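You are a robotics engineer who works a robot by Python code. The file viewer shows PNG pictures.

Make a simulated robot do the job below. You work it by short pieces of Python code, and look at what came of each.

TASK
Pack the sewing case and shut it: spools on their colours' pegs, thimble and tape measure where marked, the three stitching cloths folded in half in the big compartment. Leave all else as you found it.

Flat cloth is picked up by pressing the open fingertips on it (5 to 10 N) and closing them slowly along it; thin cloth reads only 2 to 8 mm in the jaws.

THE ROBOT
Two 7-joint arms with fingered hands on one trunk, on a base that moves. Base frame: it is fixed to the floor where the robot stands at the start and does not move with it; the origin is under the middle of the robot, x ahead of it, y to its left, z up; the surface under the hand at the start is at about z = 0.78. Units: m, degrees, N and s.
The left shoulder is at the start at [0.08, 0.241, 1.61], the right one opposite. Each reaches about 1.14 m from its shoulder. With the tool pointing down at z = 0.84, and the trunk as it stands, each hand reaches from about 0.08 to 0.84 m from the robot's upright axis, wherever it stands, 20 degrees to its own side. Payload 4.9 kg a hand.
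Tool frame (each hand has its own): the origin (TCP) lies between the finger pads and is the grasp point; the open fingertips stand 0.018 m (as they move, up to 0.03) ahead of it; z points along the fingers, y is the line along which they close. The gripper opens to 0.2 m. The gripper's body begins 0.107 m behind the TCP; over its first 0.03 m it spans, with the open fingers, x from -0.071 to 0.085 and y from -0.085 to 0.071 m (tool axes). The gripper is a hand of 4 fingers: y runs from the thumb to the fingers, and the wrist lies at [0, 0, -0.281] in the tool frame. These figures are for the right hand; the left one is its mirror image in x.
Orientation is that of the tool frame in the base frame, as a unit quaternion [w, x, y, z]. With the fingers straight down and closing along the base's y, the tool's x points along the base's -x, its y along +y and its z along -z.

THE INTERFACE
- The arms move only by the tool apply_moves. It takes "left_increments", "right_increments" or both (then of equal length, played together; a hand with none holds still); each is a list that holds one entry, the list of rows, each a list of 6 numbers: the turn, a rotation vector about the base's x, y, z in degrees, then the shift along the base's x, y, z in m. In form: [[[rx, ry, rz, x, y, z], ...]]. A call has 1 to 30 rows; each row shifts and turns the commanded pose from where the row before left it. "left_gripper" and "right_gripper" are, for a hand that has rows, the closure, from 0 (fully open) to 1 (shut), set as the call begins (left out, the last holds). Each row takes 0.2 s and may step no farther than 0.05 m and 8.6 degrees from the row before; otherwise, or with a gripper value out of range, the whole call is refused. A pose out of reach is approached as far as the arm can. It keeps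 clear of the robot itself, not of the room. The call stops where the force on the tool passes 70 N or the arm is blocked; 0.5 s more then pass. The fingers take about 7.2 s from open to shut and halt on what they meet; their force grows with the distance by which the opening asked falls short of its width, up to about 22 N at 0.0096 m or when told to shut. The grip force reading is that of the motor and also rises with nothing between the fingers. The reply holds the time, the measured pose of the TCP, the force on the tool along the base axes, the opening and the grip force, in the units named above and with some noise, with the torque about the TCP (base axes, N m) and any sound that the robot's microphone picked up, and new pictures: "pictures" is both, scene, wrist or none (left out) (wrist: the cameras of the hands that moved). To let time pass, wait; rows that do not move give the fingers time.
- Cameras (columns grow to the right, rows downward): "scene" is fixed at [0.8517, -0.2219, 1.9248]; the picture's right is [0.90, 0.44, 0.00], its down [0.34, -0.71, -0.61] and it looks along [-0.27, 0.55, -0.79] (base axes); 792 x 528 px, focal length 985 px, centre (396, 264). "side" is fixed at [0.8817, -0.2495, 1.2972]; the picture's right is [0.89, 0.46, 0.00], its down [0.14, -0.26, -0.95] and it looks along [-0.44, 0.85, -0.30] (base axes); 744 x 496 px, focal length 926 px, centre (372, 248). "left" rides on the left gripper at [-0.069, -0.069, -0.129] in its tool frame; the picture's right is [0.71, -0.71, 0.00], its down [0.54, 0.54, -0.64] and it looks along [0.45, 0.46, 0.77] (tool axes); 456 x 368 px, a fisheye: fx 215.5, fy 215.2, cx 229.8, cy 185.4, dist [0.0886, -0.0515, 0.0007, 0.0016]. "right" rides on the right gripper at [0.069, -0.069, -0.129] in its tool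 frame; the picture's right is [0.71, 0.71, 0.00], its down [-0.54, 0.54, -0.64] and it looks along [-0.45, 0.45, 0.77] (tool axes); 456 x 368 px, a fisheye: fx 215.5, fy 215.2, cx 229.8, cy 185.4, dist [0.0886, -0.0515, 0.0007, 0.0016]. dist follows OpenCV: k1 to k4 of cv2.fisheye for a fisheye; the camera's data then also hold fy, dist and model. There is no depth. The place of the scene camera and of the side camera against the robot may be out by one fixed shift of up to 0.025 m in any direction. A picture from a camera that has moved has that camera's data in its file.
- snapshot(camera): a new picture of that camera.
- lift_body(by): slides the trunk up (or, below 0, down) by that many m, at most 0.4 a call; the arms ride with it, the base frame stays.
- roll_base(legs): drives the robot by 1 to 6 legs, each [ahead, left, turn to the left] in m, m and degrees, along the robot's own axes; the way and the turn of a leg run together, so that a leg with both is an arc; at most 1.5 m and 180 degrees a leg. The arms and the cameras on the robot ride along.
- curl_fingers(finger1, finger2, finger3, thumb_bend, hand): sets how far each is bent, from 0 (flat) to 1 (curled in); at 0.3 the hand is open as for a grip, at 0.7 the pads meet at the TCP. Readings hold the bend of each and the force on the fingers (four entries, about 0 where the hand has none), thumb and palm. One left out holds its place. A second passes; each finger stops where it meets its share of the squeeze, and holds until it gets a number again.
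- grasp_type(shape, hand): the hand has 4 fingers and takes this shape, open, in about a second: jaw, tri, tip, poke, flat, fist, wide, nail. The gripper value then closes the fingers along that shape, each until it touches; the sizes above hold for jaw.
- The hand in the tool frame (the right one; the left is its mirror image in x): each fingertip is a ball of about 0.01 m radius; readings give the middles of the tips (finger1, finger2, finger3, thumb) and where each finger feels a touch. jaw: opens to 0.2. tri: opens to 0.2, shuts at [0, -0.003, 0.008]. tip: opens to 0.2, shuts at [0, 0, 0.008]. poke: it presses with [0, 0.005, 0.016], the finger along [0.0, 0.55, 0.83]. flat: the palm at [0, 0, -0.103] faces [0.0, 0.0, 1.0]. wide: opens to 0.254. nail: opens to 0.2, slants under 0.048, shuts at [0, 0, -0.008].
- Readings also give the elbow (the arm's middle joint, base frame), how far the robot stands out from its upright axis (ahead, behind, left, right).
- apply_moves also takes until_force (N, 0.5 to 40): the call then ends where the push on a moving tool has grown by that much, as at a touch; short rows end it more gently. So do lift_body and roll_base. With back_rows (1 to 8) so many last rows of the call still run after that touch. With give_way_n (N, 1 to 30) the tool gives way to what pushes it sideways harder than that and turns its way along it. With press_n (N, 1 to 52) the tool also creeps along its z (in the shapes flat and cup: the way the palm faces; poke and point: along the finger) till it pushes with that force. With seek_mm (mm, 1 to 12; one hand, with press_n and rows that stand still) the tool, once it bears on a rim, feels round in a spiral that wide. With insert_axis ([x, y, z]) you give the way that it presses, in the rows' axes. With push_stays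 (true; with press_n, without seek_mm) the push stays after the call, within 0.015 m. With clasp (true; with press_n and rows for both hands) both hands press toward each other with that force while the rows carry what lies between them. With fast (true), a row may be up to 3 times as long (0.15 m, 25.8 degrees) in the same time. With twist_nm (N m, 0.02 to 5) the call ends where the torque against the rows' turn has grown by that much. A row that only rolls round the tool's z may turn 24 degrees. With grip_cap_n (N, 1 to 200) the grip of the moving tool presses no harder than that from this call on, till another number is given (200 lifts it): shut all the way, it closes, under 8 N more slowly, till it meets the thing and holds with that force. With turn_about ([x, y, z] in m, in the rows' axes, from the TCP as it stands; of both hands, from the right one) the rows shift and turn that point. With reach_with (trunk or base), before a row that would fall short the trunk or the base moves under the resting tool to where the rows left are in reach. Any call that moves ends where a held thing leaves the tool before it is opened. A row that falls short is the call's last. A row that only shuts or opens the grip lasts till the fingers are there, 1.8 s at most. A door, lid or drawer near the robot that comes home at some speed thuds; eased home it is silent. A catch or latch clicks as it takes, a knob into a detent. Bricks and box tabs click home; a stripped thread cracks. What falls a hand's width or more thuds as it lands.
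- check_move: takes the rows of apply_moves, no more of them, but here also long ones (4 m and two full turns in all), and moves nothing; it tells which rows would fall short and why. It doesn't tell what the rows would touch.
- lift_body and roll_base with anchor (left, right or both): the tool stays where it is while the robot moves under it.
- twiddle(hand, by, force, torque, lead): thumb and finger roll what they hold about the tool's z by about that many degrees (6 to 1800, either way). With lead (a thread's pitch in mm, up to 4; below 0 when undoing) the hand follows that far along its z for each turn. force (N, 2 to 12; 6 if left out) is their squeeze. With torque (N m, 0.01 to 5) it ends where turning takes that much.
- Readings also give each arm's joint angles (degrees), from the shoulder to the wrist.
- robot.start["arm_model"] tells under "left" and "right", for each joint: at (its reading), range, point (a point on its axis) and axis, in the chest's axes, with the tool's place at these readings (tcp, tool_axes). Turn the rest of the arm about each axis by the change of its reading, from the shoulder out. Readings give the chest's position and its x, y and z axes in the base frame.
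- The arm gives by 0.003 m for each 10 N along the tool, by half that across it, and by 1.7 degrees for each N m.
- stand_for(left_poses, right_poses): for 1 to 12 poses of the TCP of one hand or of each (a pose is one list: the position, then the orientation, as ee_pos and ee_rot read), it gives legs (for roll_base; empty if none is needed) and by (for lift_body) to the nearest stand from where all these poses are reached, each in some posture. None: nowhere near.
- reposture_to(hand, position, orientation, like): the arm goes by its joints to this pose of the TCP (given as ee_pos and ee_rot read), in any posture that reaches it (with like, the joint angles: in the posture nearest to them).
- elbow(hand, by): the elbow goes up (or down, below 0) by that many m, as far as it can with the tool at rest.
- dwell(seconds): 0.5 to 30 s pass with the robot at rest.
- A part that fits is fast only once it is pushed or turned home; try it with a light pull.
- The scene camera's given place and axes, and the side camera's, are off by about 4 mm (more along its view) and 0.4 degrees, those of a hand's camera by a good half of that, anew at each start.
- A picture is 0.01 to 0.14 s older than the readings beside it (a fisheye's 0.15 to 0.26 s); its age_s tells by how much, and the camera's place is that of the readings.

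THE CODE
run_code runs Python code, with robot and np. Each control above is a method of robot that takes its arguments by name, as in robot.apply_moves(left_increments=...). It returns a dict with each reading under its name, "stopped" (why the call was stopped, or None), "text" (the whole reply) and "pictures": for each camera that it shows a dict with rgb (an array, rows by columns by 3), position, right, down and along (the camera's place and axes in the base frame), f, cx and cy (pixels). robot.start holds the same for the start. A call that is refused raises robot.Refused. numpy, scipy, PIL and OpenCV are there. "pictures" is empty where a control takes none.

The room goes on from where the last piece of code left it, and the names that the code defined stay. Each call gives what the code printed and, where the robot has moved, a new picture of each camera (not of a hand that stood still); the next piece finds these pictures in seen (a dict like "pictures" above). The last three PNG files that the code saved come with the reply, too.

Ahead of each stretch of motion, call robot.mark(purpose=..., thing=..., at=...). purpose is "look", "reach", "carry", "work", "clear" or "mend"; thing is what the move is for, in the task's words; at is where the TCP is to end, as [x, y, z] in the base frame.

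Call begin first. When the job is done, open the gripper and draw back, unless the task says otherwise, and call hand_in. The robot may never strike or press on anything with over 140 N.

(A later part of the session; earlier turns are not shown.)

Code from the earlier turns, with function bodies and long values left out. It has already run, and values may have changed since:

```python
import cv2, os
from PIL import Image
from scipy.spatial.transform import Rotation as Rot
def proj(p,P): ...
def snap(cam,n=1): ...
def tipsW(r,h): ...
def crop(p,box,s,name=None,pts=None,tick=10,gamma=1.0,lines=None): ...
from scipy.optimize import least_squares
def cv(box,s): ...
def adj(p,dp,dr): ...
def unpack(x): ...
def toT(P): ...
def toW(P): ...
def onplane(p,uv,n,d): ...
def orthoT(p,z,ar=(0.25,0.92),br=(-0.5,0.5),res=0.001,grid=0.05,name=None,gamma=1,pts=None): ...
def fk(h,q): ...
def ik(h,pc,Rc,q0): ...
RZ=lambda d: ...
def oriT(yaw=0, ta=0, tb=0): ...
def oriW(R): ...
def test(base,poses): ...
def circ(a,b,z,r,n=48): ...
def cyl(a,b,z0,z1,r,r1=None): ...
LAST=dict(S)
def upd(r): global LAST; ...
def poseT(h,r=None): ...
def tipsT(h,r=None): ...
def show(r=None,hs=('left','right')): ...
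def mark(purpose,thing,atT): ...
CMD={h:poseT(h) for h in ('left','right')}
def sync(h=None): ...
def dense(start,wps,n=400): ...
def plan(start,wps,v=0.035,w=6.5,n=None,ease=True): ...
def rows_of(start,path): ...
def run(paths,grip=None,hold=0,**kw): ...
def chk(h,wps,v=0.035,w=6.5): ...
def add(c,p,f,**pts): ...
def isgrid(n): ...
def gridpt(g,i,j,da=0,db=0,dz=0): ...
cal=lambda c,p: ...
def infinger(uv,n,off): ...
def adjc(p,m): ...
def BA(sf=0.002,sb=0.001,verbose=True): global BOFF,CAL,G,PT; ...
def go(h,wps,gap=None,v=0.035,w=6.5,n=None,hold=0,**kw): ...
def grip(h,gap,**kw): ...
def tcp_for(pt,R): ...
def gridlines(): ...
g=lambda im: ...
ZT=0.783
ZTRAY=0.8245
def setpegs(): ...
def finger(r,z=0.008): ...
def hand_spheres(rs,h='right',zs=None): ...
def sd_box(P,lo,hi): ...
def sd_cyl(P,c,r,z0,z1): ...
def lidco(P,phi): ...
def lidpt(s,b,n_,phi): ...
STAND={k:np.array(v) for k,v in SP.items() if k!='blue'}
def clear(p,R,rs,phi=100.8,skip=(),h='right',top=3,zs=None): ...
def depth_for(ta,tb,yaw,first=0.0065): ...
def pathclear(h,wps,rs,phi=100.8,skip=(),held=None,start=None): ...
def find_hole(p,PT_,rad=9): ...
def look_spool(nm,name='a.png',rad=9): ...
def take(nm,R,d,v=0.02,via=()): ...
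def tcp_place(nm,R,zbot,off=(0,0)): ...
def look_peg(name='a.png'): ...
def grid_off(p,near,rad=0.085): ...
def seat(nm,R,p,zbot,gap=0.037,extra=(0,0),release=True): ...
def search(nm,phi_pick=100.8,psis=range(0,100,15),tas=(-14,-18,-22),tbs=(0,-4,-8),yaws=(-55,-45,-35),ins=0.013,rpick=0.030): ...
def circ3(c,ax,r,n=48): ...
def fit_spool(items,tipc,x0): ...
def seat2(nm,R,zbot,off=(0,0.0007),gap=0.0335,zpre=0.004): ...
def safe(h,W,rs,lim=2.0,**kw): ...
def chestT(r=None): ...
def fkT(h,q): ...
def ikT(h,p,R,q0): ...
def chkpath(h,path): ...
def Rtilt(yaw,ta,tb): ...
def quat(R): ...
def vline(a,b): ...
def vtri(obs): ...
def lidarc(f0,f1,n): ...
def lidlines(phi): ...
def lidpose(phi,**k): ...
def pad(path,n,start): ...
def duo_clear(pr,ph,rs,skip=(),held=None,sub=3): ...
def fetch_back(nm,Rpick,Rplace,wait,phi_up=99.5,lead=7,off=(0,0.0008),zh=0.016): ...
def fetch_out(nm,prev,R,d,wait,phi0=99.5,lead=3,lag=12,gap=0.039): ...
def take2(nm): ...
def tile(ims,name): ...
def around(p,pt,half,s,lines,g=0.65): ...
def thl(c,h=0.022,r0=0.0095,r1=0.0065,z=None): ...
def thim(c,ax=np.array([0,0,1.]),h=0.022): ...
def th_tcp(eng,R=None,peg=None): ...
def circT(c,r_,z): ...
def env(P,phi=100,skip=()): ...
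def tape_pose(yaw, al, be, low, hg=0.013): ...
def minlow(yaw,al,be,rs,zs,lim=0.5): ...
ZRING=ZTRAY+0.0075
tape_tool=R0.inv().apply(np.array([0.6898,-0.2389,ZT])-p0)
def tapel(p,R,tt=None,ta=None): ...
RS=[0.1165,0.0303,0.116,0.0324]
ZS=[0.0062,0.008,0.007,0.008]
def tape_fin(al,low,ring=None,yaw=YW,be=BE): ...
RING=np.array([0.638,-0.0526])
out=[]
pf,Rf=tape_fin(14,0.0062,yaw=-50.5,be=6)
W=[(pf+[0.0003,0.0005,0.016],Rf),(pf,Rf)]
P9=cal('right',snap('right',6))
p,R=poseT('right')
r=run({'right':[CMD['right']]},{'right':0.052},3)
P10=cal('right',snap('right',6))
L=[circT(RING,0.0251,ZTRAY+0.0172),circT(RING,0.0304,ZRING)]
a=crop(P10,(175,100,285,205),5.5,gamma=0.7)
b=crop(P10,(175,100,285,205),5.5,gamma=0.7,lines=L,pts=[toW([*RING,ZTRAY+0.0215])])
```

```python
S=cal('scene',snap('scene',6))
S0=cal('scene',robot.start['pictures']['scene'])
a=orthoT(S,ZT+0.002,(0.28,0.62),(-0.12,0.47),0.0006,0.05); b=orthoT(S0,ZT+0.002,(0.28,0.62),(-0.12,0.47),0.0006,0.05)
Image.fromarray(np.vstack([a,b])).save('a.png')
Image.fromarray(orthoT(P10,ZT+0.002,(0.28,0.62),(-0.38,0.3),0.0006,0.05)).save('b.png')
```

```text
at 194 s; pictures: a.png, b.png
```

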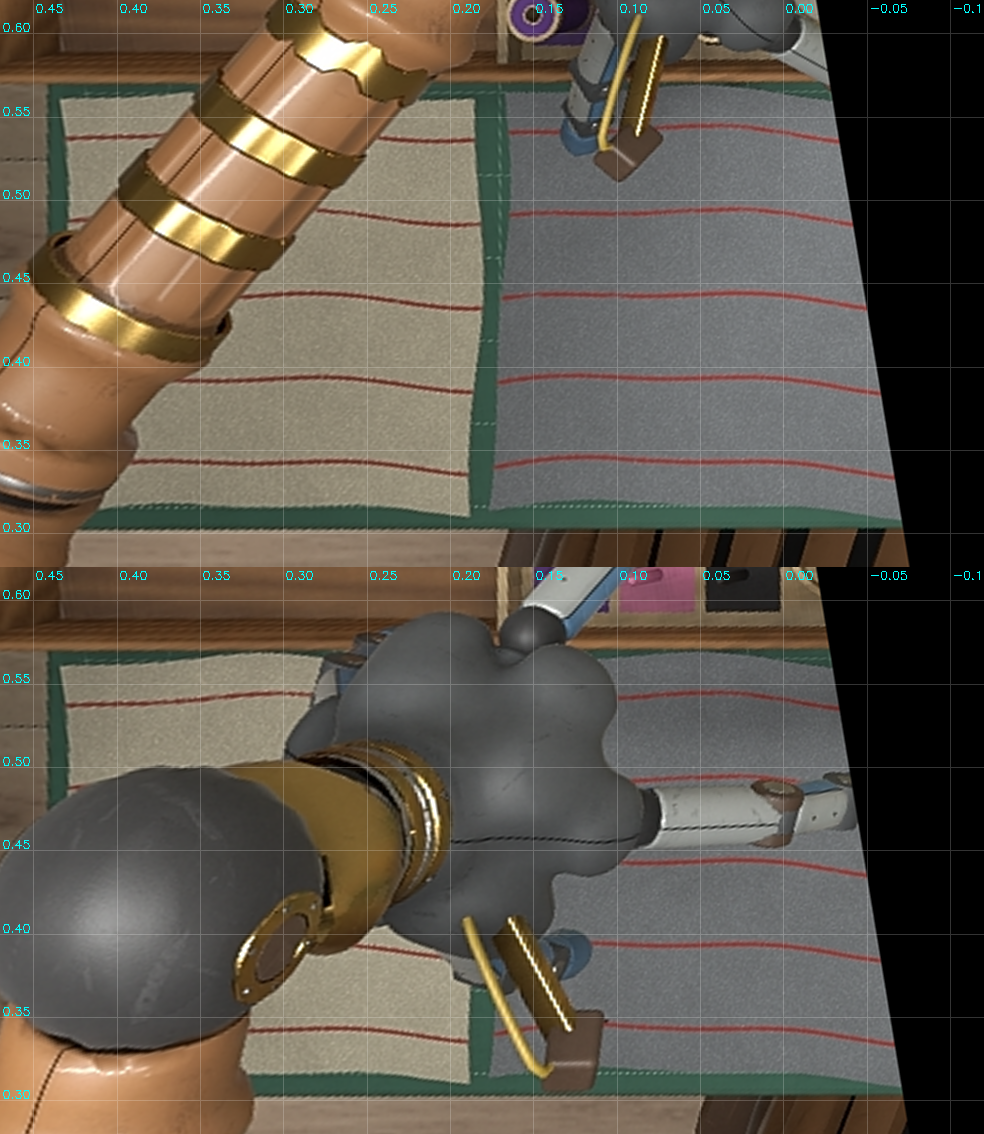

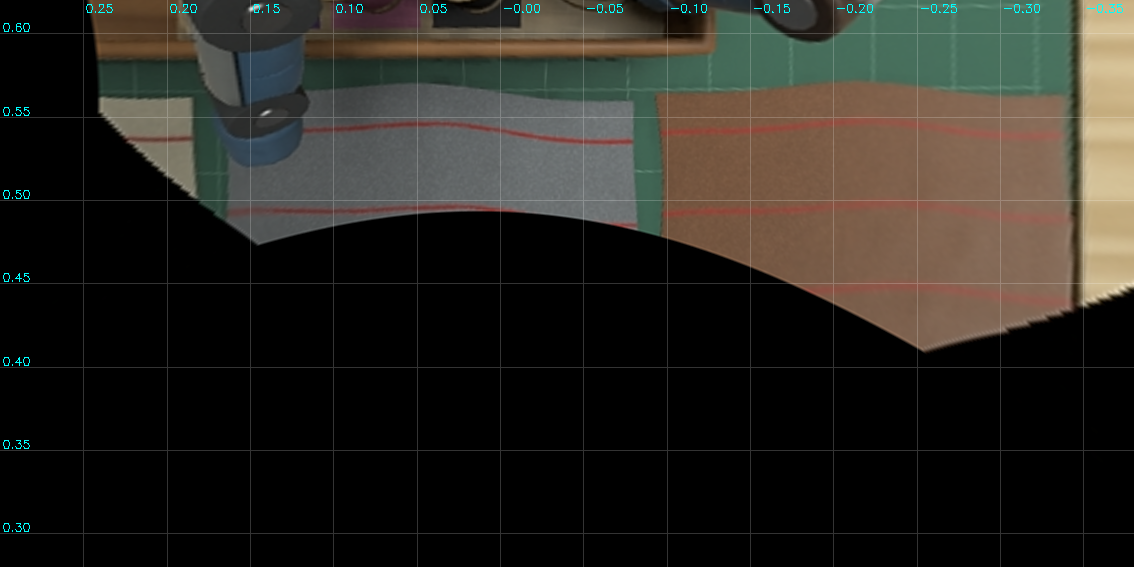

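```python
CL={'cream':(0.441,0.305),'gray':(0.443,0.043),'brown':(0.446,-0.221)}
def cposes(names):
    o=[]
    for n in names:
        a_,b_=CL[n]
        o+= [(n+' R','right',[a_,b_-0.072,0.80],oriT(-45,0,-11)),(n+' L','left',[a_,b_+0.072,0.80],oriT(45,0,11)),(n+' Rup','right',[a_,b_-0.08,0.92],oriT(-45,-5,-8)),(n+' Lup','left',[a_,b_+0.08,0.92],oriT(45,-5,8))]
    return o+[('put R','right',[0.712,0.208,0.822],oriT(-45,-15,-5)),('put L','left',[0.712,0.364,0.822],oriT(45,-15,0))]
def test2(base,poses,q0R=[30,45,-60,100,45,-90,0],q0L=[30,45,-60,100,45,-90,0]):
    a,b,hd,zs=base
    for nm,h,p,R in poses:
        Rb=RZ(hd); pc=Rb.inv().apply(np.array(p)-[a,b,zs]); Rc=(Rb.inv()*R).as_matrix()
        q,e,er=ik(h,pc,Rc,q0R if h=='right' else q0L); el=Rb.apply(fk(h,q)[2][3])+[a,b,zs]
        print('  %-10s err %.1f %.1f'%(nm,e,er),np.round(q),np.round(el,2))
test2((0.005,0.171,5.9,1.53),cposes(['cream','gray','brown']))
print(); test2((0.02,0.07,3,1.53),cposes(['cream','gray','brown']))
```

```text
  cream R    err 0.0 0.0 [ 28.  -9. -51. 100.   2. -89. -17.] [ 0.08 -0.02  1.08]
  cream L    err 0.0 0.0 [ 35. -11. -32. 104.   5. -96. 126.] [0.03 0.36 1.09]
  cream Rup  err 0.0 0.0 [  49.   39. -113.  117.   32.  -90.   36.] [ 0.33 -0.22  1.17]
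  cream Lup  err 0.0 0.0 [  40.  -14.  -37.  122.    1. -107.  126.] [0.02 0.34 1.09]
  gray R     err 0.0 0.0 [  74.   60. -137.  109.   47.  -55.   18.] [ 0.27 -0.4   1.28]
  gray L     err 0.0 0.0 [ 62. -20. -80.  94.  -9. -89. 146.] [0.04 0.26 1.11]
  gray Rup   err 0.0 0.0 [  76.   69. -133.  127.   43.  -64.   29.] [ 0.28 -0.44  1.34]
  gray Lup   err 0.0 0.0 [ 61. -31. -78. 112. -23. -97. 137.] [0.01 0.19 1.14]
  brown R    err 0.0 0.0 [  56.   -2.  -10.   97.    8. -102.  -84.] [ 0.13 -0.08  1.08]
  brown L    err 0.0 0.0 [-88.  33.  55.  60. -18. -76. 169.] [0.13 0.16 1.17]
  brown Rup  err 0.0 0.0 [ 102.   77. -128.  115.   64.  -55.  -16.] [ 0.1 -0.5  1.4]
  brown Lup  err 0.0 0.0 [-97.  34.  58.  80. -25. -90. 169.] [0.09 0.14 1.17]
  put R      err 0.0 0.0 [ 17.  24. -55.  75.  13. -75.  -4.] [ 0.32 -0.07  1.13]
  put L      err 0.0 0.0 [  1.  17. -16.  76.   3. -78. 144.] [0.23 0.42 1.12]

  cream R    err 0.0 0.0 [ 22.   9. -75.  91.  15. -84.  11.] [ 0.2  -0.16  1.09]
  cream L    err 0.0 0.0 [ 38. -11. -19. 105.   7. -99. 113.] [0.06 0.27 1.08]
  cream Rup  err 0.0 0.0 [  20.   11.  -75.  107.   11. -101.   16.] [ 0.21 -0.16  1.09]
  cream Lup  err 0.0 0.0 [  31.  -12.  -13.  123.    7. -109.  116.] [0.05 0.27 1.08]
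  gray R     err 0.0 0.0 [  67.   47. -131.  109.   40.  -66.   21.] [ 0.27 -0.44  1.21]
  gray L     err 0.0 0.0 [ 42. -17. -51. 104.  -2. -92. 140.] [0.03 0.21 1.1 ]
  gray Rup   err 0.0 0.0 [  68.   53. -127.  126.   37.  -80.   30.] [ 0.28 -0.47  1.24]
  gray Lup   err 0.0 0.0 [  41.  -19.  -54.  121.   -9. -103.  141.] [0.02 0.2  1.1 ]
  brown R    err 0.0 0.0 [  86.   66. -136.  105.   58.  -51.   -6.] [ 0.18 -0.56  1.32]
  brown L    err 0.0 0.0 [-96.  19.  60.  81.  -7. -84. 169.] [0.11 0.15 1.11]
  brown Rup  err 0.0 0.0 [  89.   77. -133.  123.   54.  -55.    5.] [ 0.17 -0.6   1.4 ]
  brown Lup  err 0.0 0.0 [ 68. -35. -95.  98. -29. -92. 154.] [0.04 0.05 1.16]
  put R      err 0.0 0.0 [ -3.  31. -49.  64.  15. -72.   5.] [ 0.36 -0.11  1.16]
  put L      err 0.0 0.0 [ 11.  13. -11.  81.   4. -79. 132.] [0.23 0.34 1.11]
at 194 s; pictures: none, as the robot has not moved
```

```python
YAW={'right':-45,'left':-135}; SG={'right':-1,'left':1}
def cori(h,ta=0,out=11): return oriT(YAW[h],ta,SG[h]*out)
def cposes(names):
    o=[]
    for n in names:
        a_,b_=CL[n]
        for h in ('right','left'):
            o+= [(n+' '+h[0],h,[a_,b_+SG[h]*0.072,0.80],cori(h)),(n+' up '+h[0],h,[a_,b_+SG[h]*0.08,0.92],cori(h,-5,8))]
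    return o+[('put R','right',[0.712,0.208,0.822],cori('right',-15,5)),('put L','left',[0.712,0.364,0.822],cori('left',-15,0))]
def wpose(p,R): return [float(x) for x in toW(p)]+[float(x) for x in quat(R)]
for names in (['cream'],['cream','gray'],['cream','gray','brown']):
    ps=cposes(names)
    r=robot.stand_for(left_poses=[wpose(p,R) for n,h,p,R in ps if h=='left'],right_poses=[wpose(p,R) for n,h,p,R in ps if h=='right'])
    print(names, r['text'][:400] if r else None)
test2((0.005,0.171,5.9,1.53),cposes(['cream','gray']))
print(); test2((0.0,0.03,0,1.53),cposes(['cream','gray','brown']))
```

```text
['cream'] legs: []
by: -0.1
['cream', 'gray'] legs: [[0.15, -0.15, 0.0]]
by: 0.0
['cream', 'gray', 'brown'] legs: [[0.075, -0.15, 0.0]]
by: 0.0
  cream r    err 0.0 0.0 [ 28.  -9. -51. 100.   2. -89. -17.] [ 0.08 -0.02  1.08]
  cream up r err 0.0 0.0 [  49.   39. -113.  117.   32.  -90.   36.] [ 0.33 -0.22  1.17]
  cream l    err 0.0 0.0 [  74.   43. -124.  104.   44.  -71.   -3.] [0.14 0.69 1.19]
  cream up l err 0.0 0.0 [  67.   61. -125.  122.   46.  -71.   17.] [0.2  0.77 1.29]
  gray r     err 0.0 0.0 [  74.   60. -137.  109.   47.  -55.   18.] [ 0.27 -0.4   1.28]
  gray up r  err 0.0 0.0 [  76.   69. -133.  127.   43.  -64.   29.] [ 0.28 -0.44  1.34]
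  gray l     err 0.0 0.0 [  0.   0. -39.  94.  10. -89. -12.] [0.09 0.39 1.08]
  gray up l  err 0.0 0.0 [  37.   31. -102.  112.   30.  -93.   23.] [0.25 0.54 1.14]
  put R      err 0.0 0.0 [ 17.  24. -55.  75.  13. -75.  -4.] [ 0.32 -0.07  1.13]
  put L      err 0.0 0.0 [ 22.  22. -47.  76.  11. -77. -27.] [0.24 0.48 1.13]

  cream r    err 0.0 0.0 [  4.  21. -70.  82.  24. -80.  19.] [ 0.25 -0.19  1.12]
  cream up r err 0.0 0.0 [ -1.  18. -60.  99.  15. -98.  20.] [ 0.23 -0.18  1.11]
  cream l    err 0.0 0.0 [  84.   60. -131.  102.   58.  -57.  -10.] [0.15 0.63 1.28]
  cream up l err 0.0 0.0 [  86.   72. -129.  120.   55.  -60.    2.] [0.14 0.68 1.37]
  gray r     err 0.0 0.0 [  58.   43. -123.  103.   40.  -69.   20.] [ 0.26 -0.44  1.19]
  gray up r  err 0.0 0.0 [  62.   43. -119.  121.   35.  -86.   24.] [ 0.25 -0.45  1.19]
  gray l     err 0.0 0.0 [  61.   46. -125.  104.   42.  -67.   18.] [0.25 0.52 1.2 ]
  gray up l  err 0.0 0.0 [  61.   53. -122.  122.   40.  -79.   29.] [0.28 0.55 1.24]
  brown r    err 0.0 0.0 [  82.   59. -130.  103.   55.  -58.   -6.] [ 0.16 -0.58  1.27]
  brown up r err 0.0 0.0 [  83.   71. -128.  121.   53.  -62.    7.] [ 0.16 -0.62  1.36]
  brown l    err 0.0 0.0 [ 11.  18. -72.  85.  22. -81.  15.] [0.23 0.26 1.11]
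  brown up l err 0.0 0.0 [ 10.  17. -69. 102.  16. -98.  18.] [0.23 0.26 1.11]
  put R      err 0.0 0.0 [-15.  39. -46.  49.  19. -66.   7.] [ 0.36 -0.11  1.2 ]
  put L      err 0.0 0.0 [ 39.  18. -40.  78.  12. -77. -45.] [0.23 0.35 1.12]
at 194 s; pictures: scene, side
```

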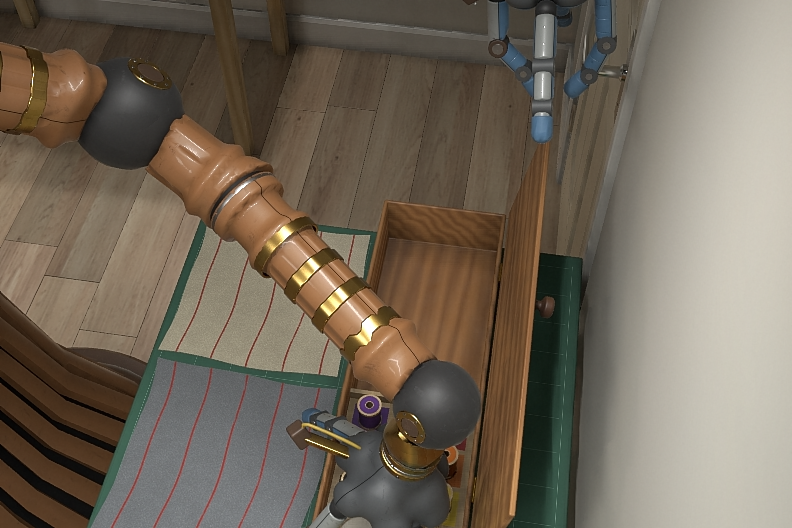

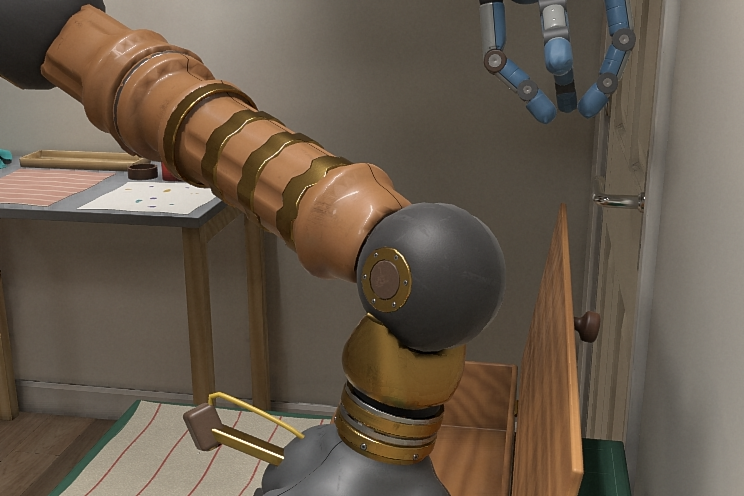

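```python
sync(); pR,RR=poseT('right'); pL,RL=poseT('left')
a_,b_=CL['cream']
preR=(np.array([a_,b_-0.10,0.90]),cori('right')); preL=(np.array([a_,b_+0.105,0.90]),cori('left'))
upR=(np.array([0.55,-0.02,0.97]),oriT(-45,-8,0))
WR=[(pR+[0.003,0.001,0.035],RR),(pR+[-0.01,0.0,0.08],oriT(-48,6,2)),upR]
RS=[0.146,0.035,0.146,0.0355]; ZS=[-0.013,0.008,-0.013,0.008]
STAND.pop('tape',None)
print(sorted([clear(p_,R_,RS,100,zs=ZS,top=1)[0] for p_,R_ in plan(poseT('right'),WR,0.004,1,ease=False)])[:3])
print(chk('right',WR))
WL=[(np.array([0.66,0.41,1.13]),oriT(-105,-8,13)),preL]
print(chk('left',WL))
print(sorted([clear(p_,R_,[0.146,0.02,0.146,0.02],100,h='left',zs=ZS,top=1)[0] for p_,R_ in plan(poseT('left'),WL,0.008,2,ease=False)])[:3])
q1,_,_=ikT('right',*upR,LAST['right_joint angles']); q2,_,_=ikT('right',*preR,[30,30,-90,110,25,-90,20]); print(np.round(q1),np.round(q2))
for s in np.linspace(0,1,9):
    p_,R_,pts=fkT('right',q1*(1-s)+q2*s); print(np.round(p_,3),np.round(R_.apply([0,0,1]),2),np.round(pts[3],2))
```

```text
[(0.5, 'peg blue', 1, -0.011), (0.8, 'peg blue', 1, -0.011), (1.8, 'peg blue', 1, -0.011)]
every row is in reach
right fingertips at the last pose, as now bent (base frame): [[0.403, 0.207, 0.968], [0.55, 0.17, 0.965], [0.658, 0.07, 0.997], [0.517, 0.107, 0.958]]
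every row is in reach
left fingertips at the last pose, as now bent (base frame): [[0.234, 0.395, 0.933], [0.321, 0.509, 0.895], [0.373, 0.647, 0.893], [0.288, 0.527, 0.89]]
[(46.7, 'wall', 1, -0.046), (54.3, 'wall', 1, -0.046), (61.9, 'wall', 1, -0.046)]
[-72.  54. 112. 122. -43. -88. -94.] [  49.   48. -117.  115.   43.  -78.   38.]
[ 0.55 -0.02  0.97] [ 0.14 -0.   -0.99] [0.22 0.27 1.25]
[ 0.761 -0.03   1.184] [ 0.61  0.   -0.79] [0.31 0.24 1.27]
[ 0.859 -0.012  1.426] [ 0.89  0.02 -0.45] [0.38 0.19 1.28]
[0.867 0.068 1.607] [ 0.98  0.14 -0.16] [0.43 0.12 1.28]
[0.834 0.197 1.661] [ 0.94  0.33 -0.06] [0.46 0.05 1.28]
[0.793 0.318 1.566] [ 0.84  0.5  -0.2 ] [ 0.47 -0.03  1.27]
[0.737 0.369 1.358] [ 0.68  0.53 -0.5 ] [ 0.46 -0.11  1.25]
[0.629 0.323 1.107] [ 0.4   0.41 -0.82] [ 0.43 -0.18  1.24]
[0.441 0.205 0.9  ] [-0.    0.19 -0.98] [ 0.37 -0.25  1.22]
at 194 s; pictures: scene, side
```

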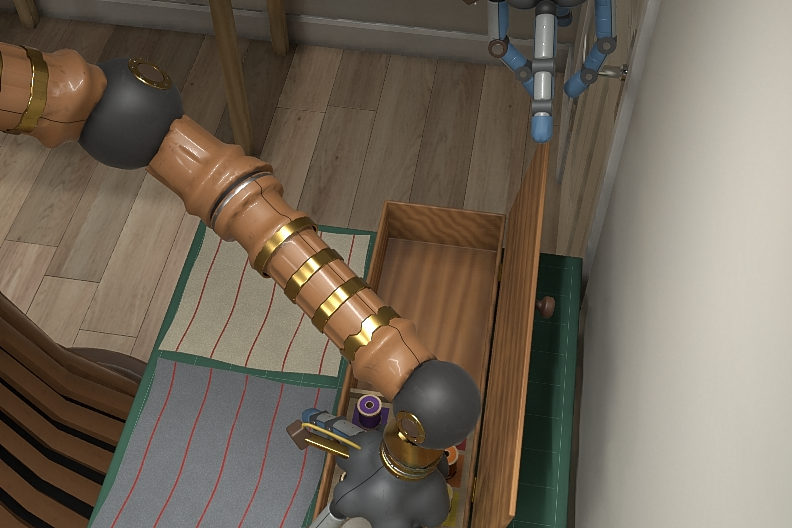

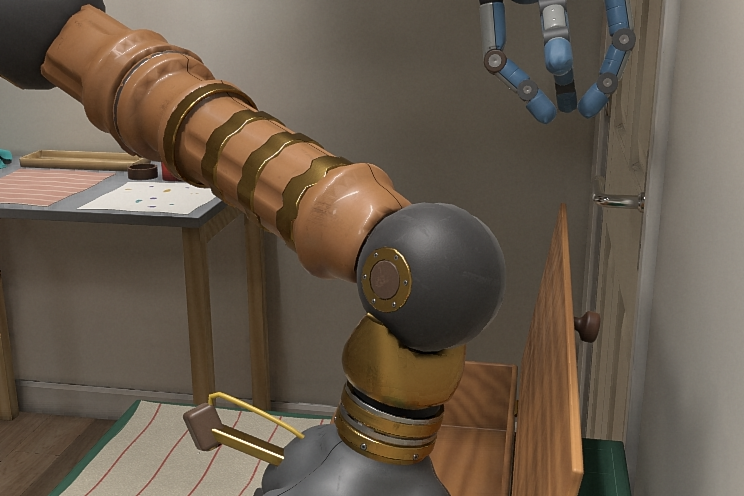

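```python
WR2=WR[:2]+[(np.array([0.54,0.03,0.96]),oriT(-45,-4,-4)),preR,(np.array([a_,b_-0.072,0.80]),cori('right'))]
pr=plan(CMD['right'],WR2,0.045,8); pl=plan(CMD['left'],WL+[(np.array([a_,b_+0.072,0.80]),cori('left'))],0.045,8,n=len(pr))
r=robot.check_move(right_increments=[rows_of(CMD['right'],pr)],left_increments=[rows_of(CMD['left'],pl)]); print(len(pr),r['text'],r.keys())
# swivel circle at a candidate resting pose
def swivel(h,p,R,q0,n=40,step=-6):
    c,A=chestT(); pc=A.T@(toW(p)-c); Rc=A.T@oriW(R).as_matrix(); q=np.array(q0,float); o=[]
    j3=q[2]
    for i in range(n):
        def f(x):
            qq=np.insert(x,2,j3); p_,R_,_=fk(h,qq); return np.concatenate([(p_-pc)*1000,np.degrees(Rot.from_matrix(R_@Rc.T).as_rotvec())*3])
        s=least_squares(f,np.delete(q,2)); q=np.insert(s.x,2,j3); o.append((np.round(q),np.round(fkT(h,q)[2][3],2),round(s.cost,1))); j3+=step
    return o
for P_ in [(np.array([0.52,-0.08,0.93]),oriT(-45,-8,0)),preR]:
    q1,_,_=ikT('right',*P_,LAST['right_joint angles'])
    for o in swivel('right',*P_,q1,n=40)[::3]: print(o)
    print()
```

```text
14 every row is in reach
left fingertips at the last pose, as now bent (base frame): [[0.243, 0.363, 0.833], [0.331, 0.478, 0.795], [0.382, 0.616, 0.793], [0.297, 0.495, 0.79]]
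right fingertips at the last pose, as now bent (base frame): [[0.228, 0.414, 0.832], [0.372, 0.381, 0.797], [0.484, 0.281, 0.793], [0.338, 0.32, 0.787]] dict_keys(['stopped', 'text', 'every row is in reach', 'left fingertips at the last pose, as now bent (base frame)', 'right fingertips at the last pose, as now bent (base frame)', 'pictures'])
(array([ -67.,   53.,  119.,  122.,  -37.,  -85., -104.]), array([0.24, 0.26, 1.25]), np.float64(0.0))
(array([ -82.,   15.,  101.,  116.,  -16., -112.,  -65.]), array([0.15, 0.05, 1.1 ]), np.float64(328.7))
(array([ -82.,  -10.,   83.,  115.,   11., -114.,  -36.]), array([ 0.14, -0.13,  1.09]), np.float64(429.7))
(array([-82., -33.,  65., 121.,  26., -97., -11.]), array([ 0.13, -0.29,  1.15]), np.float64(1.0))
(array([ -46.,  -12.,   47.,  122.,    8., -105.,  -36.]), array([ 0.09, -0.14,  1.09]), np.float64(0.0))
(array([ -24.,   -9.,   29.,  122.,    4., -105.,  -42.]), array([ 0.09, -0.1 ,  1.08]), np.float64(0.0))
(array([  -4.,   -8.,   11.,  122.,    2., -106.,  -46.]), array([ 0.09, -0.07,  1.08]), np.float64(0.0))
(array([  16.,   -8.,   -7.,  122.,   -1., -106.,  -49.]), array([ 0.09, -0.05,  1.08]), np.float64(0.0))
(array([  36.,   -9.,  -25.,  122.,   -3., -105.,  -52.]), array([ 0.09, -0.03,  1.08]), np.float64(0.0))
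(array([  57.,  -11.,  -43.,  122.,   -7., -105.,  -57.]), array([0.09, 0.  , 1.09]), np.float64(0.0))
(array([  84.,  -21.,  -61.,  122.,  -16., -103.,  -70.]), array([0.11, 0.08, 1.11]), np.float64(0.0))
(array([  98.,  -15.,  -79.,  116.,  -16., -112.,  -65.]), array([0.15, 0.05, 1.1 ]), np.float64(330.3))
(array([  98.,   10.,  -97.,  115.,   11., -114.,  -36.]), array([ 0.15, -0.13,  1.09]), np.float64(432.0))
(array([  98.,   33., -115.,  121.,   26.,  -97.,  -11.]), array([ 0.13, -0.29,  1.15]), np.float64(1.1))

(array([-89.,  68., 126., 115., -43., -77., -83.]), array([0.11, 0.34, 1.34]), np.float64(0.0))
(array([-117.,   23.,  108.,  113.,  -13., -105.,  -36.]), array([0.05, 0.1 , 1.11]), np.float64(49.7))
(array([-117.,    0.,   90.,  110.,    9., -110.,  -10.]), array([ 0.14, -0.04,  1.08]), np.float64(318.3))
(array([-117.,  -22.,   72.,  113.,   29.,  -98.,   14.]), array([ 0.23, -0.17,  1.11]), np.float64(56.8))
(array([ -89.,  -12.,   54.,  115.,   18., -100.,    1.]), array([ 0.15, -0.13,  1.09]), np.float64(0.0))
(array([ -67.,   -8.,   36.,  115.,   13., -102.,   -4.]), array([ 0.12, -0.1 ,  1.08]), np.float64(0.0))
(array([ -47.,   -7.,   18.,  115.,   11., -102.,   -7.]), array([ 0.11, -0.08,  1.08]), np.float64(0.0))
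(array([ -27.,   -6.,    0.,  115.,    9., -103.,  -10.]), array([ 0.1 , -0.07,  1.08]), np.float64(0.0))
(array([  -8.,   -7.,  -18.,  115.,    7., -103.,  -12.]), array([ 0.09, -0.05,  1.08]), np.float64(0.0))
(array([  13.,   -8.,  -36.,  115.,    5., -104.,  -15.]), array([ 0.08, -0.04,  1.08]), np.float64(0.0))
(array([  35.,  -12.,  -54.,  115.,    1., -104.,  -21.]), array([ 0.07, -0.  ,  1.09]), np.float64(0.0))
(array([  63.,  -23.,  -72.,  113.,  -13., -105.,  -36.]), array([0.05, 0.1 , 1.11]), np.float64(50.3))
(array([  63.,   -0.,  -90.,  110.,    9., -110.,  -10.]), array([ 0.14, -0.04,  1.08]), np.float64(320.2))
(array([  63.,   22., -108.,  113.,   29.,  -98.,   14.]), array([ 0.23, -0.17,  1.11]), np.float64(57.7))
at 194 s; pictures: scene, side
```

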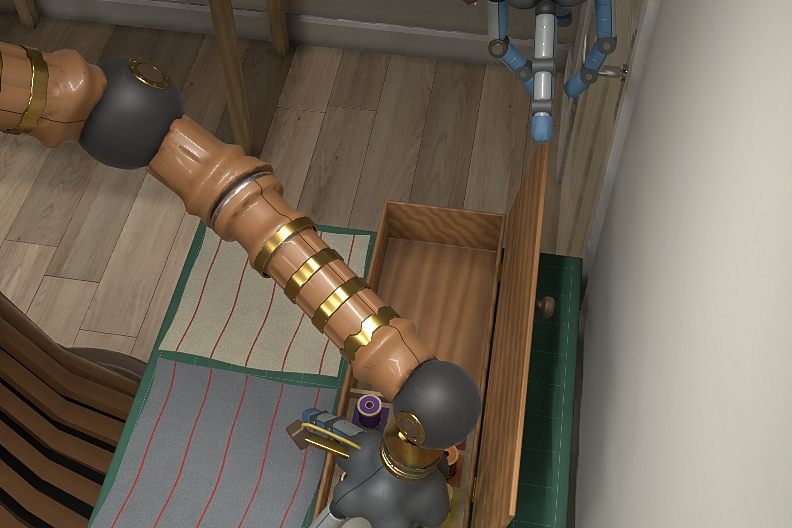

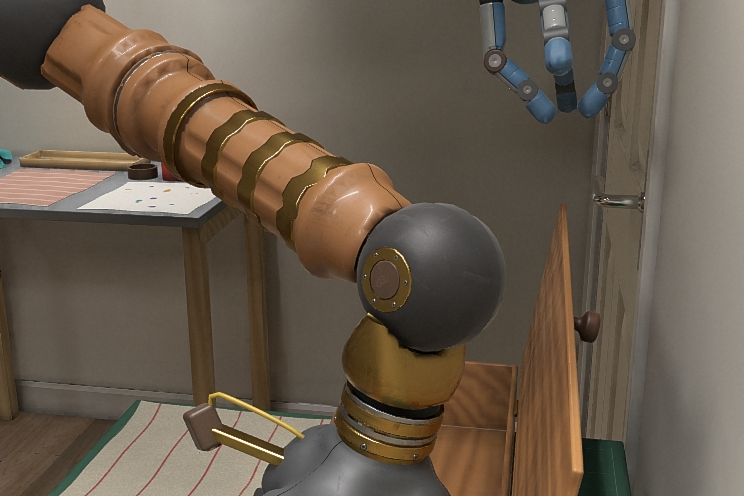

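```python
def longrows(st,wps):
    rows=[]; p,R=st
    for p2,R2 in wps:
        rv=(oriW(R2)*oriW(R).inv()).as_rotvec(); rows.append([float(x) for x in np.degrees(rv)]+[float(x) for x in toW(np.array(p2)-p)]); p,R=np.array(p2),R2
    return rows
def cyc(h,n):
    a_,b_=CL[n]; s=SG[h]
    return [([a_,b_+s*0.072,0.80],cori(h)),([a_,b_+s*0.08,0.915],cori(h,0,8)),([0.50,0.286+s*0.08,0.915],cori(h,0,5)),([0.61,0.286+s*0.08,0.905],cori(h,-3,3)),([0.712,0.286+s*0.078,0.822],cori(h,-15,2)),([0.68,0.286+s*0.08,0.92],cori(h,-10,5))]
A=WR2[:4]+cyc('right','cream')+cyc('right','gray'); B=[CMD['left'],WL[0],WL[0],preL]+cyc('left','cream')+cyc('left','gray')
r=robot.check_move(right_increments=[longrows(CMD['right'],A)],left_increments=[longrows(CMD['left'],B)]); print(r['text'])
```

```text
every row is in reach
left fingertips at the last pose, as now bent (base frame): [[0.475, 0.418, 0.924], [0.564, 0.537, 0.916], [0.612, 0.674, 0.941], [0.531, 0.555, 0.909]]
right fingertips at the last pose, as now bent (base frame): [[0.462, 0.46, 0.923], [0.609, 0.424, 0.918], [0.718, 0.322, 0.942], [0.577, 0.362, 0.905]]
at 194 s; pictures: scene, side
```

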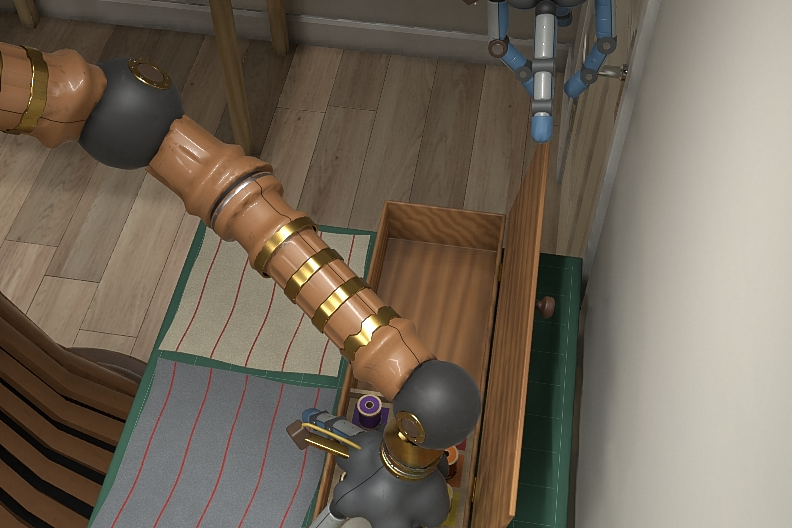

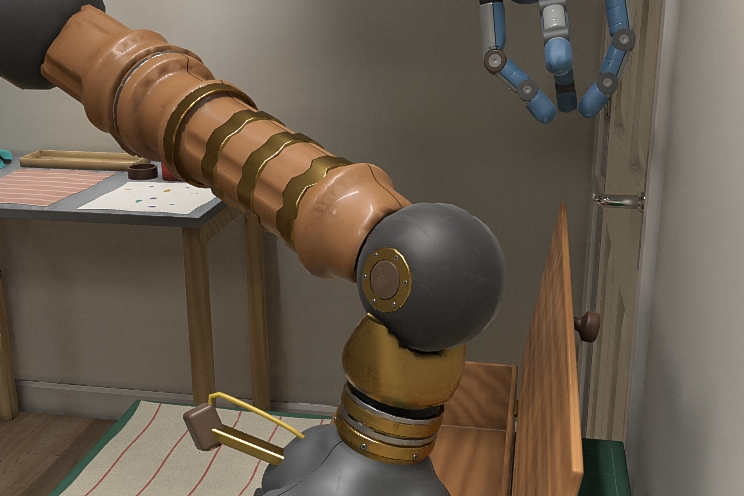

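```python
def handhand(pr,pl,rs,zs=None):
    Sr=hand_spheres(rs,'right',zs); Sl=hand_spheres(rs,'left',zs); o=[]
    for (p1,R1),(p2,R2) in zip(pr,pl):
        A=p1+R1.apply(Sr[:,:3]); B=p2+R2.apply(Sl[:,:3]); o.append((np.linalg.norm(A[:,None]-B[None],axis=2)-Sr[:,3,None]-Sl[None,:,3]).min())
    return round(min(o)*1000,1)
a_,b_=CL['cream']
preR=(np.array([a_,b_-0.135,0.90]),cori('right')); preL=(np.array([a_,b_+0.135,0.90]),cori('left'))
WR=[(pR+[0.002,0.0,0.03],RR),(pR+[-0.008,0.0,0.075],oriT(-49,8,2)),(np.array([0.54,0.03,0.955]),oriT(-45,-2,-4)),preR]
WL=[(np.array([0.66,0.43,1.12]),oriT(-105,-8,13)),(np.array([0.50,0.445,0.98]),oriT(-130,-2,11)),preL]
pr=plan(CMD['right'],WR,0.03,6); pl=plan(CMD['left'],WL,n=len(pr))
print(len(pr),handhand(pr,pl,RS,ZS),sorted([clear(p_,R_,RS,100,zs=ZS,top=1)[0] for p_,R_ in plan(poseT('right'),WR,0.004,1,ease=False)][2:])[:2],sorted([clear(p_,R_,RS,100,h='left',zs=ZS,top=1)[0] for p_,R_ in pl])[:1])
txt=robot.check_move(right_increments=[rows_of(CMD['right'],pr)],left_increments=[rows_of(CMD['left'],pl)])['text']; print(txt.split('\n')[0])
assert txt.startswith('every') and handhand(pr,pl,RS,ZS)>20
mark('reach','cream stitching cloth',[a_,b_-0.072,0.80])
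r=run({'right':pr,'left':pl}); show(r)
if not r['stopped']:
    for h in ('right','left'): r=upd(robot.grasp_type(shape='jaw',hand=h))
    show(r)
```

```text
15 52.8 [(2.0, 'peg blue', 1, -0.011), (3.9, 'peg blue', 1, -0.011)] [(42.9, 'wall', 1, -0.048)]
every row is in reach
t 197.0 stopped None base [-0.0447, 0.1651, 22.6] chest z 1.5296 
  left [0.4403 0.44   0.9001] zax [ 0.002 -0.188 -0.982] F [-1.1  0.4 -0.3] gap 0.0189 gf 0.3 ff [0.0, 0.1, 0.0, 0.0, 0.0, 0.0] q [  68.   67. -126.  117.   58.  -62.   10.] elb [0.2  0.79 1.33]
  right [0.4405 0.17   0.8993] zax [ 0.008  0.188 -0.982] F [-0.6  1.5 -1.4] gap 0.0506 gf 0.2 ff [0.0, 0.0, 0.0, 0.0, 0.0, 0.1] q [-88.  64. 126. 118. -40. -81. -86.] elb [0.11 0.33 1.32]
t 198.9 stopped None base [-0.0447, 0.1651, 22.6] chest z 1.5296 
  left [0.4404 0.44   0.9006] zax [ 0.002 -0.186 -0.982] F [-1.2  0.5 -0.3] gap 0.1903 gf 0.1 ff [0.0, 0.0, 0.1, 0.1, 0.0, 0.1] q [  68.   67. -126.  117.   58.  -63.   10.] elb [0.2  0.79 1.33]
  right [0.4406 0.17   0.8997] zax [ 0.005  0.192 -0.981] F [-0.2  2.4  0. ] gap 0.1993 gf 0.1 ff [0.1, 0.0, 0.1, 0.1, 0.1, 0.1] q [-88.  64. 126. 118. -40. -81. -86.] elb [0.11 0.33 1.32]
at 199 s; pictures: scene, right, left, side
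```

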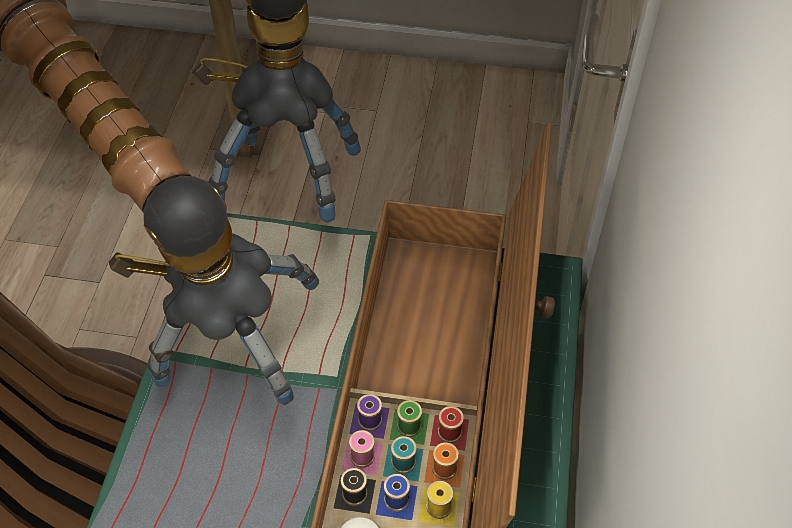

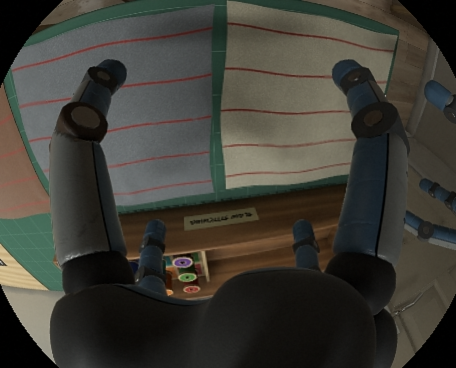

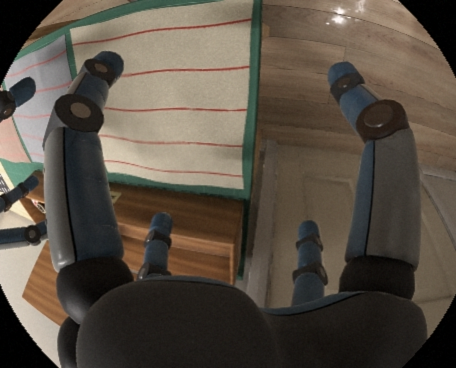

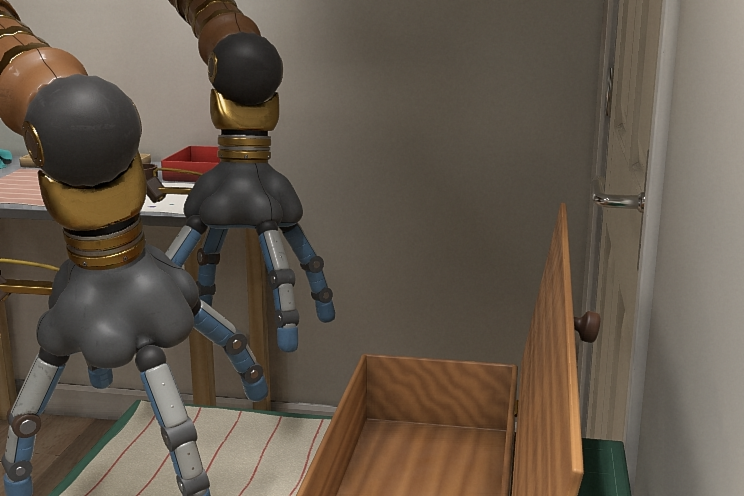

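```python
PR=cal('right',snap('right',4)); PL=cal('left',snap('left',4))
a=orthoT(PR,ZT+0.002,(0.29,0.60),(-0.12,0.47),0.0006,0.05); b=orthoT(PL,ZT+0.002,(0.29,0.60),(-0.12,0.47),0.0006,0.05)
Image.fromarray(np.vstack([a,b])).save('a.png')
def stripe(P,bs,a0=0.44,z=ZT+0.002,w=0.02):
    o=[]
    for b_ in bs:
        A=np.arange(a0-w,a0+w,0.0003); uv=proj(P,toW(np.stack([A,np.full_like(A,b_),np.full_like(A,z)],1))).astype(np.float32)
        c=cv2.remap(P['rgb'].astype(np.float32),uv[None,:,0],uv[None,:,1],cv2.INTER_LINEAR)[0]; red=(c[:,0]-c[:,1])/(c.sum(1)+1)
        red=red-np.median(red); wgt=np.clip(red-red.max()/2,0,None); o.append(round(float((A*wgt).sum()/wgt.sum()),4))
    return o
bs=[0.2,0.22,0.24,0.27,0.3,0.33,0.37,0.39,0.41]
print(stripe(PR,bs)); print(stripe(PL,bs))
```

```text
[0.4334, 0.4353, 0.4382, 0.4415, 0.4412, 0.4393, 0.4386, 0.4508, 0.4474]
[0.4364, 0.445, 0.4353, 0.439, 0.4392, 0.4374, 0.4367, 0.4364, 0.4358]
at 199 s; pictures: a.png
```

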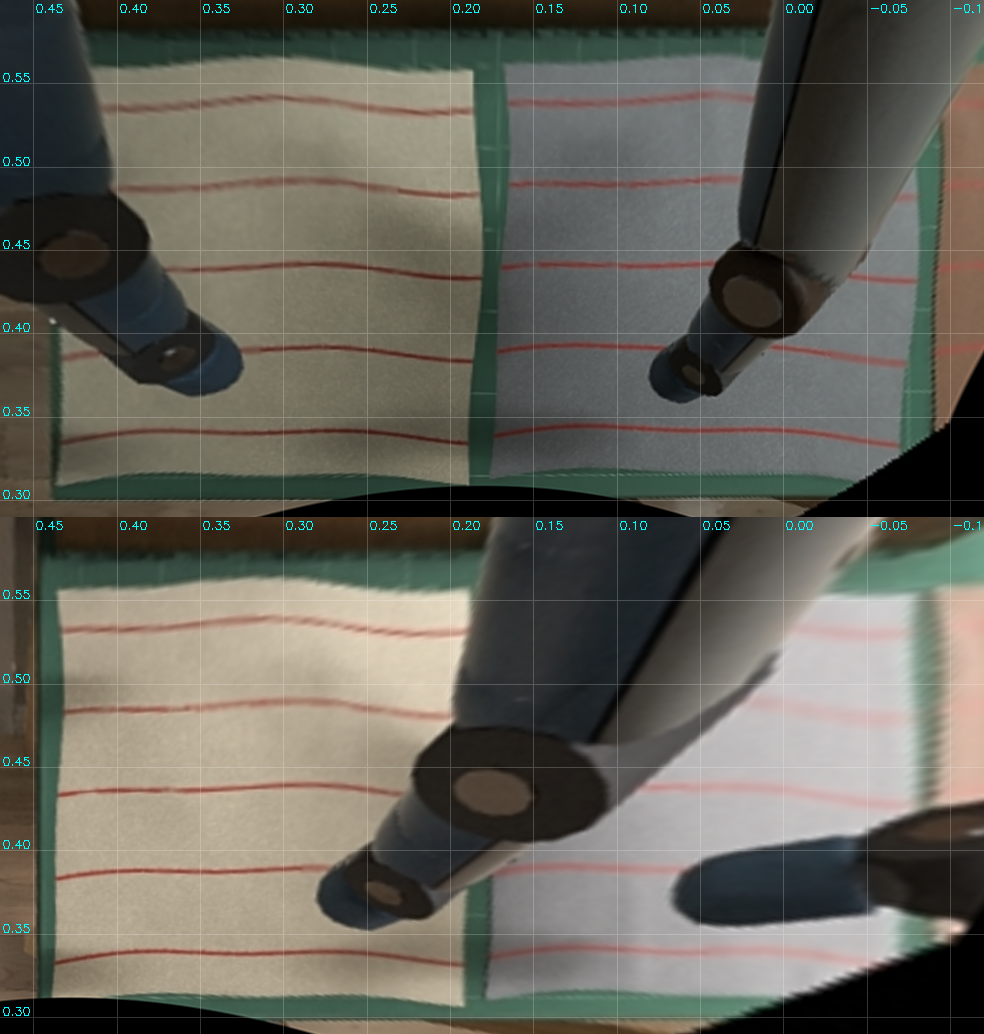

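```python
def pairm(h,r): return np.array([(-1 if h=='right' else 1)*r/2,-r/2,0.008])
def pinch_tcp(h,M,r,R=None):
    R=R or cori(h); return np.array(M)-R.apply(pairm(h,r)),R
ZC=ZT+0.013
M={'right':np.array([0.4360,0.307-0.093,ZC]),'left':np.array([0.4375,0.307+0.093,ZC])}
G0=0.06; r0=G0/2+0.01
sync(); paths={}
for h in M:
    p,R=pinch_tcp(h,M[h]+[0,0,0.004],r0); print(h,p)
    paths[h]=plan(CMD[h],[(p+[0,SG[h]*0.012,0.035],R),(p,R)],n=16)
for i,(A_,B_) in enumerate(zip(paths['right'],paths['left'])):
    g=max(G0,0.2-0.04*0.2*i); 
    if i%3==0 or i==15: print(i,round(g,3),handhand([A_],[B_],[g/2+0.01]*4),clear(*A_,g/2+0.01,100,top=1),clear(*B_,g/2+0.01,100,h='left',top=1))
def chk2(paths): return robot.check_move(**{h+'_increments':[rows_of(CMD[h],p)] for h,p in paths.items()})['text'].split('\n')[0]
print(chk2(paths))
```

```text
right [0.436  0.2402 0.8132]
left [0.4375 0.3738 0.8132]
0 0.2 86.2 [(56.8, 'front', 2, 0.008)] [(66.5, 'front', 1, 0.008)]
3 0.176 64.7 [(66.5, 'front', 2, 0.002)] [(69.8, 'front', 1, 0.008)]
6 0.152 42.7 [(57.8, 'table', 3, 0.008)] [(59.0, 'table', 3, 0.008)]
9 0.128 25.1 [(40.5, 'table', 3, 0.008)] [(39.8, 'table', 3, 0.008)]
12 0.104 14.7 [(20.3, 'table', 2, 0.008)] [(19.8, 'table', 2, 0.008)]
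15 0.08 13.2 [(5.2, 'table', 2, 0.008)] [(5.2, 'table', 2, 0.008)]
every row is in reach
at 199 s; pictures: scene, side
```

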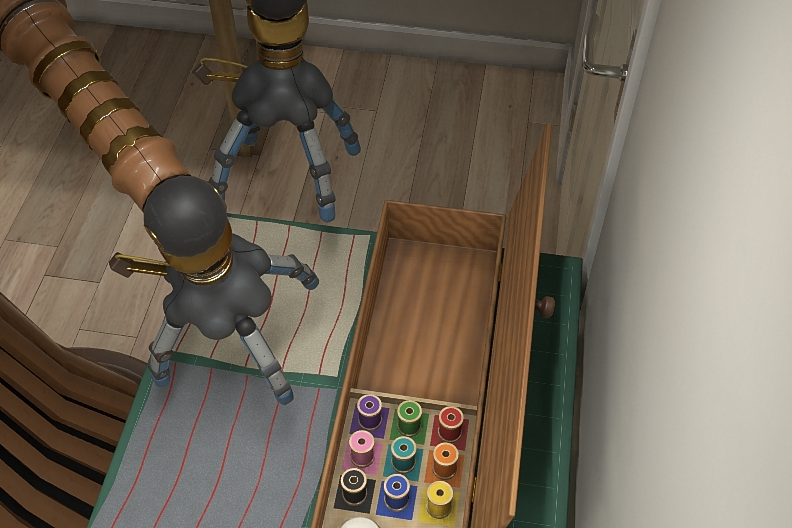

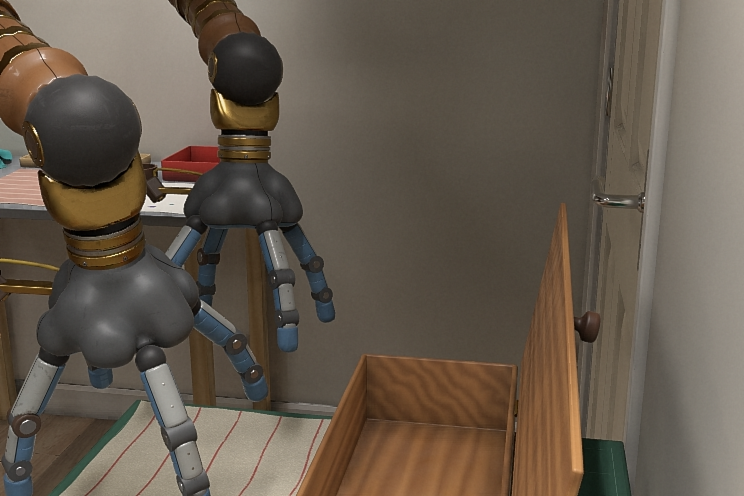

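```python
for h in M:
    p,R=pinch_tcp(h,M[h]+[0,0,0.004],r0)
    paths[h]=plan(CMD[h],[(p+[0,SG[h]*0.014,0.03],R),(p,R)],n=18)
r=run(paths,{'right':G0,'left':G0},grip_cap_n=12); show(r)
print(r['right_fingertips'],r['left_fingertips'])
if not r['stopped'] and max(r['right_finger_gap'],r['left_finger_gap'])<0.066:
    r=run({h:[CMD[h]]*4 for h in M},press_n=7); show(r)
    print(np.round(tipsT('right'),4),np.round(tipsT('left'),4)); print(r['text'][:300])
```

```text
t 203.1 stopped None base [-0.0447, 0.1651, 22.6] chest z 1.5305 
  left [0.4376 0.3732 0.8133] zax [ 0.    -0.197 -0.98 ] F [-1.1 -0.1 -0.3] gap 0.0594 gf 0.1 ff [0.0, 0.0, 0.0, 0.0, 0.0, 0.0] q [  62.   57. -129.  107.   50.  -60.   13.] elb [0.22 0.74 1.26]
  right [0.436  0.2406 0.8133] zax [-0.005  0.186 -0.983] F [-0.9 -1.3 -0.2] gap 0.0609 gf 0.1 ff [0.1, 0.1, 0.0, 0.0, 0.0, 0.0] q [-89.  62. 129. 102. -40. -69. -77.] elb [0.1  0.32 1.3 ]
[[0.0396, -0.0005, 0.0081], [-0.0005, 0.0387, 0.0081], [-0.0387, -0.0008, 0.0073], [0.0, -0.0406, 0.0081]] [[-0.0392, -0.0006, 0.0079], [-0.0007, 0.0397, 0.0071], [0.0396, -0.0006, 0.0079], [0.0001, -0.0386, 0.008]]
t 204.4 stopped None base [-0.0447, 0.1651, 22.6] chest z 1.5306 
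  left [0.4377 0.3718 0.8052] zax [-0.003 -0.192 -0.981] F [-1.5  0.   2.8] gap 0.0596 gf 0.1 ff [0.0, 0.0, 0.0, 0.1, 0.4, 0.0] q [  61.   56. -130.  105.   50.  -59.   12.] elb [0.23 0.73 1.26]
  right [0.4353 0.2424 0.8051] zax [-0.005  0.186 -0.983] F [-2.2  0.   0.1] gap 0.0609 gf 0.2 ff [0.1, 0.1, 0.0, 0.0, 0.3, 0.0] q [-89.  62. 130. 101. -39. -68. -77.] elb [0.1  0.32 1.29]
[[0.4069 0.2711 0.8024]
 [0.463  0.2705 0.802 ]
 [0.4621 0.2164 0.7926]
 [0.4066 0.2157 0.7919]] [[0.4095 0.3435 0.8028]
 [0.4652 0.3424 0.8036]
 [0.4653 0.3981 0.7919]
 [0.4095 0.3979 0.793 ]]
time_s: 204.4
left_ee_pos: [0.3124, 0.4819, 0.8052]
left_ee_rot: [0.093, 0.855, 0.51, -0.025]
left_contact_force: [-1.4, -0.4, 2.8]
left_mean force: [-0.96, -0.62, 0.14]
left_torque: [0.36, 0.25, -0.01]
left_finger_gap: 0.0596
left_gripper_force: 0.1
left_shape: jaw
left_bend: [0.58, 0.58, 0.58, 0.5
at 204 s; pictures: scene, right, left, side
```

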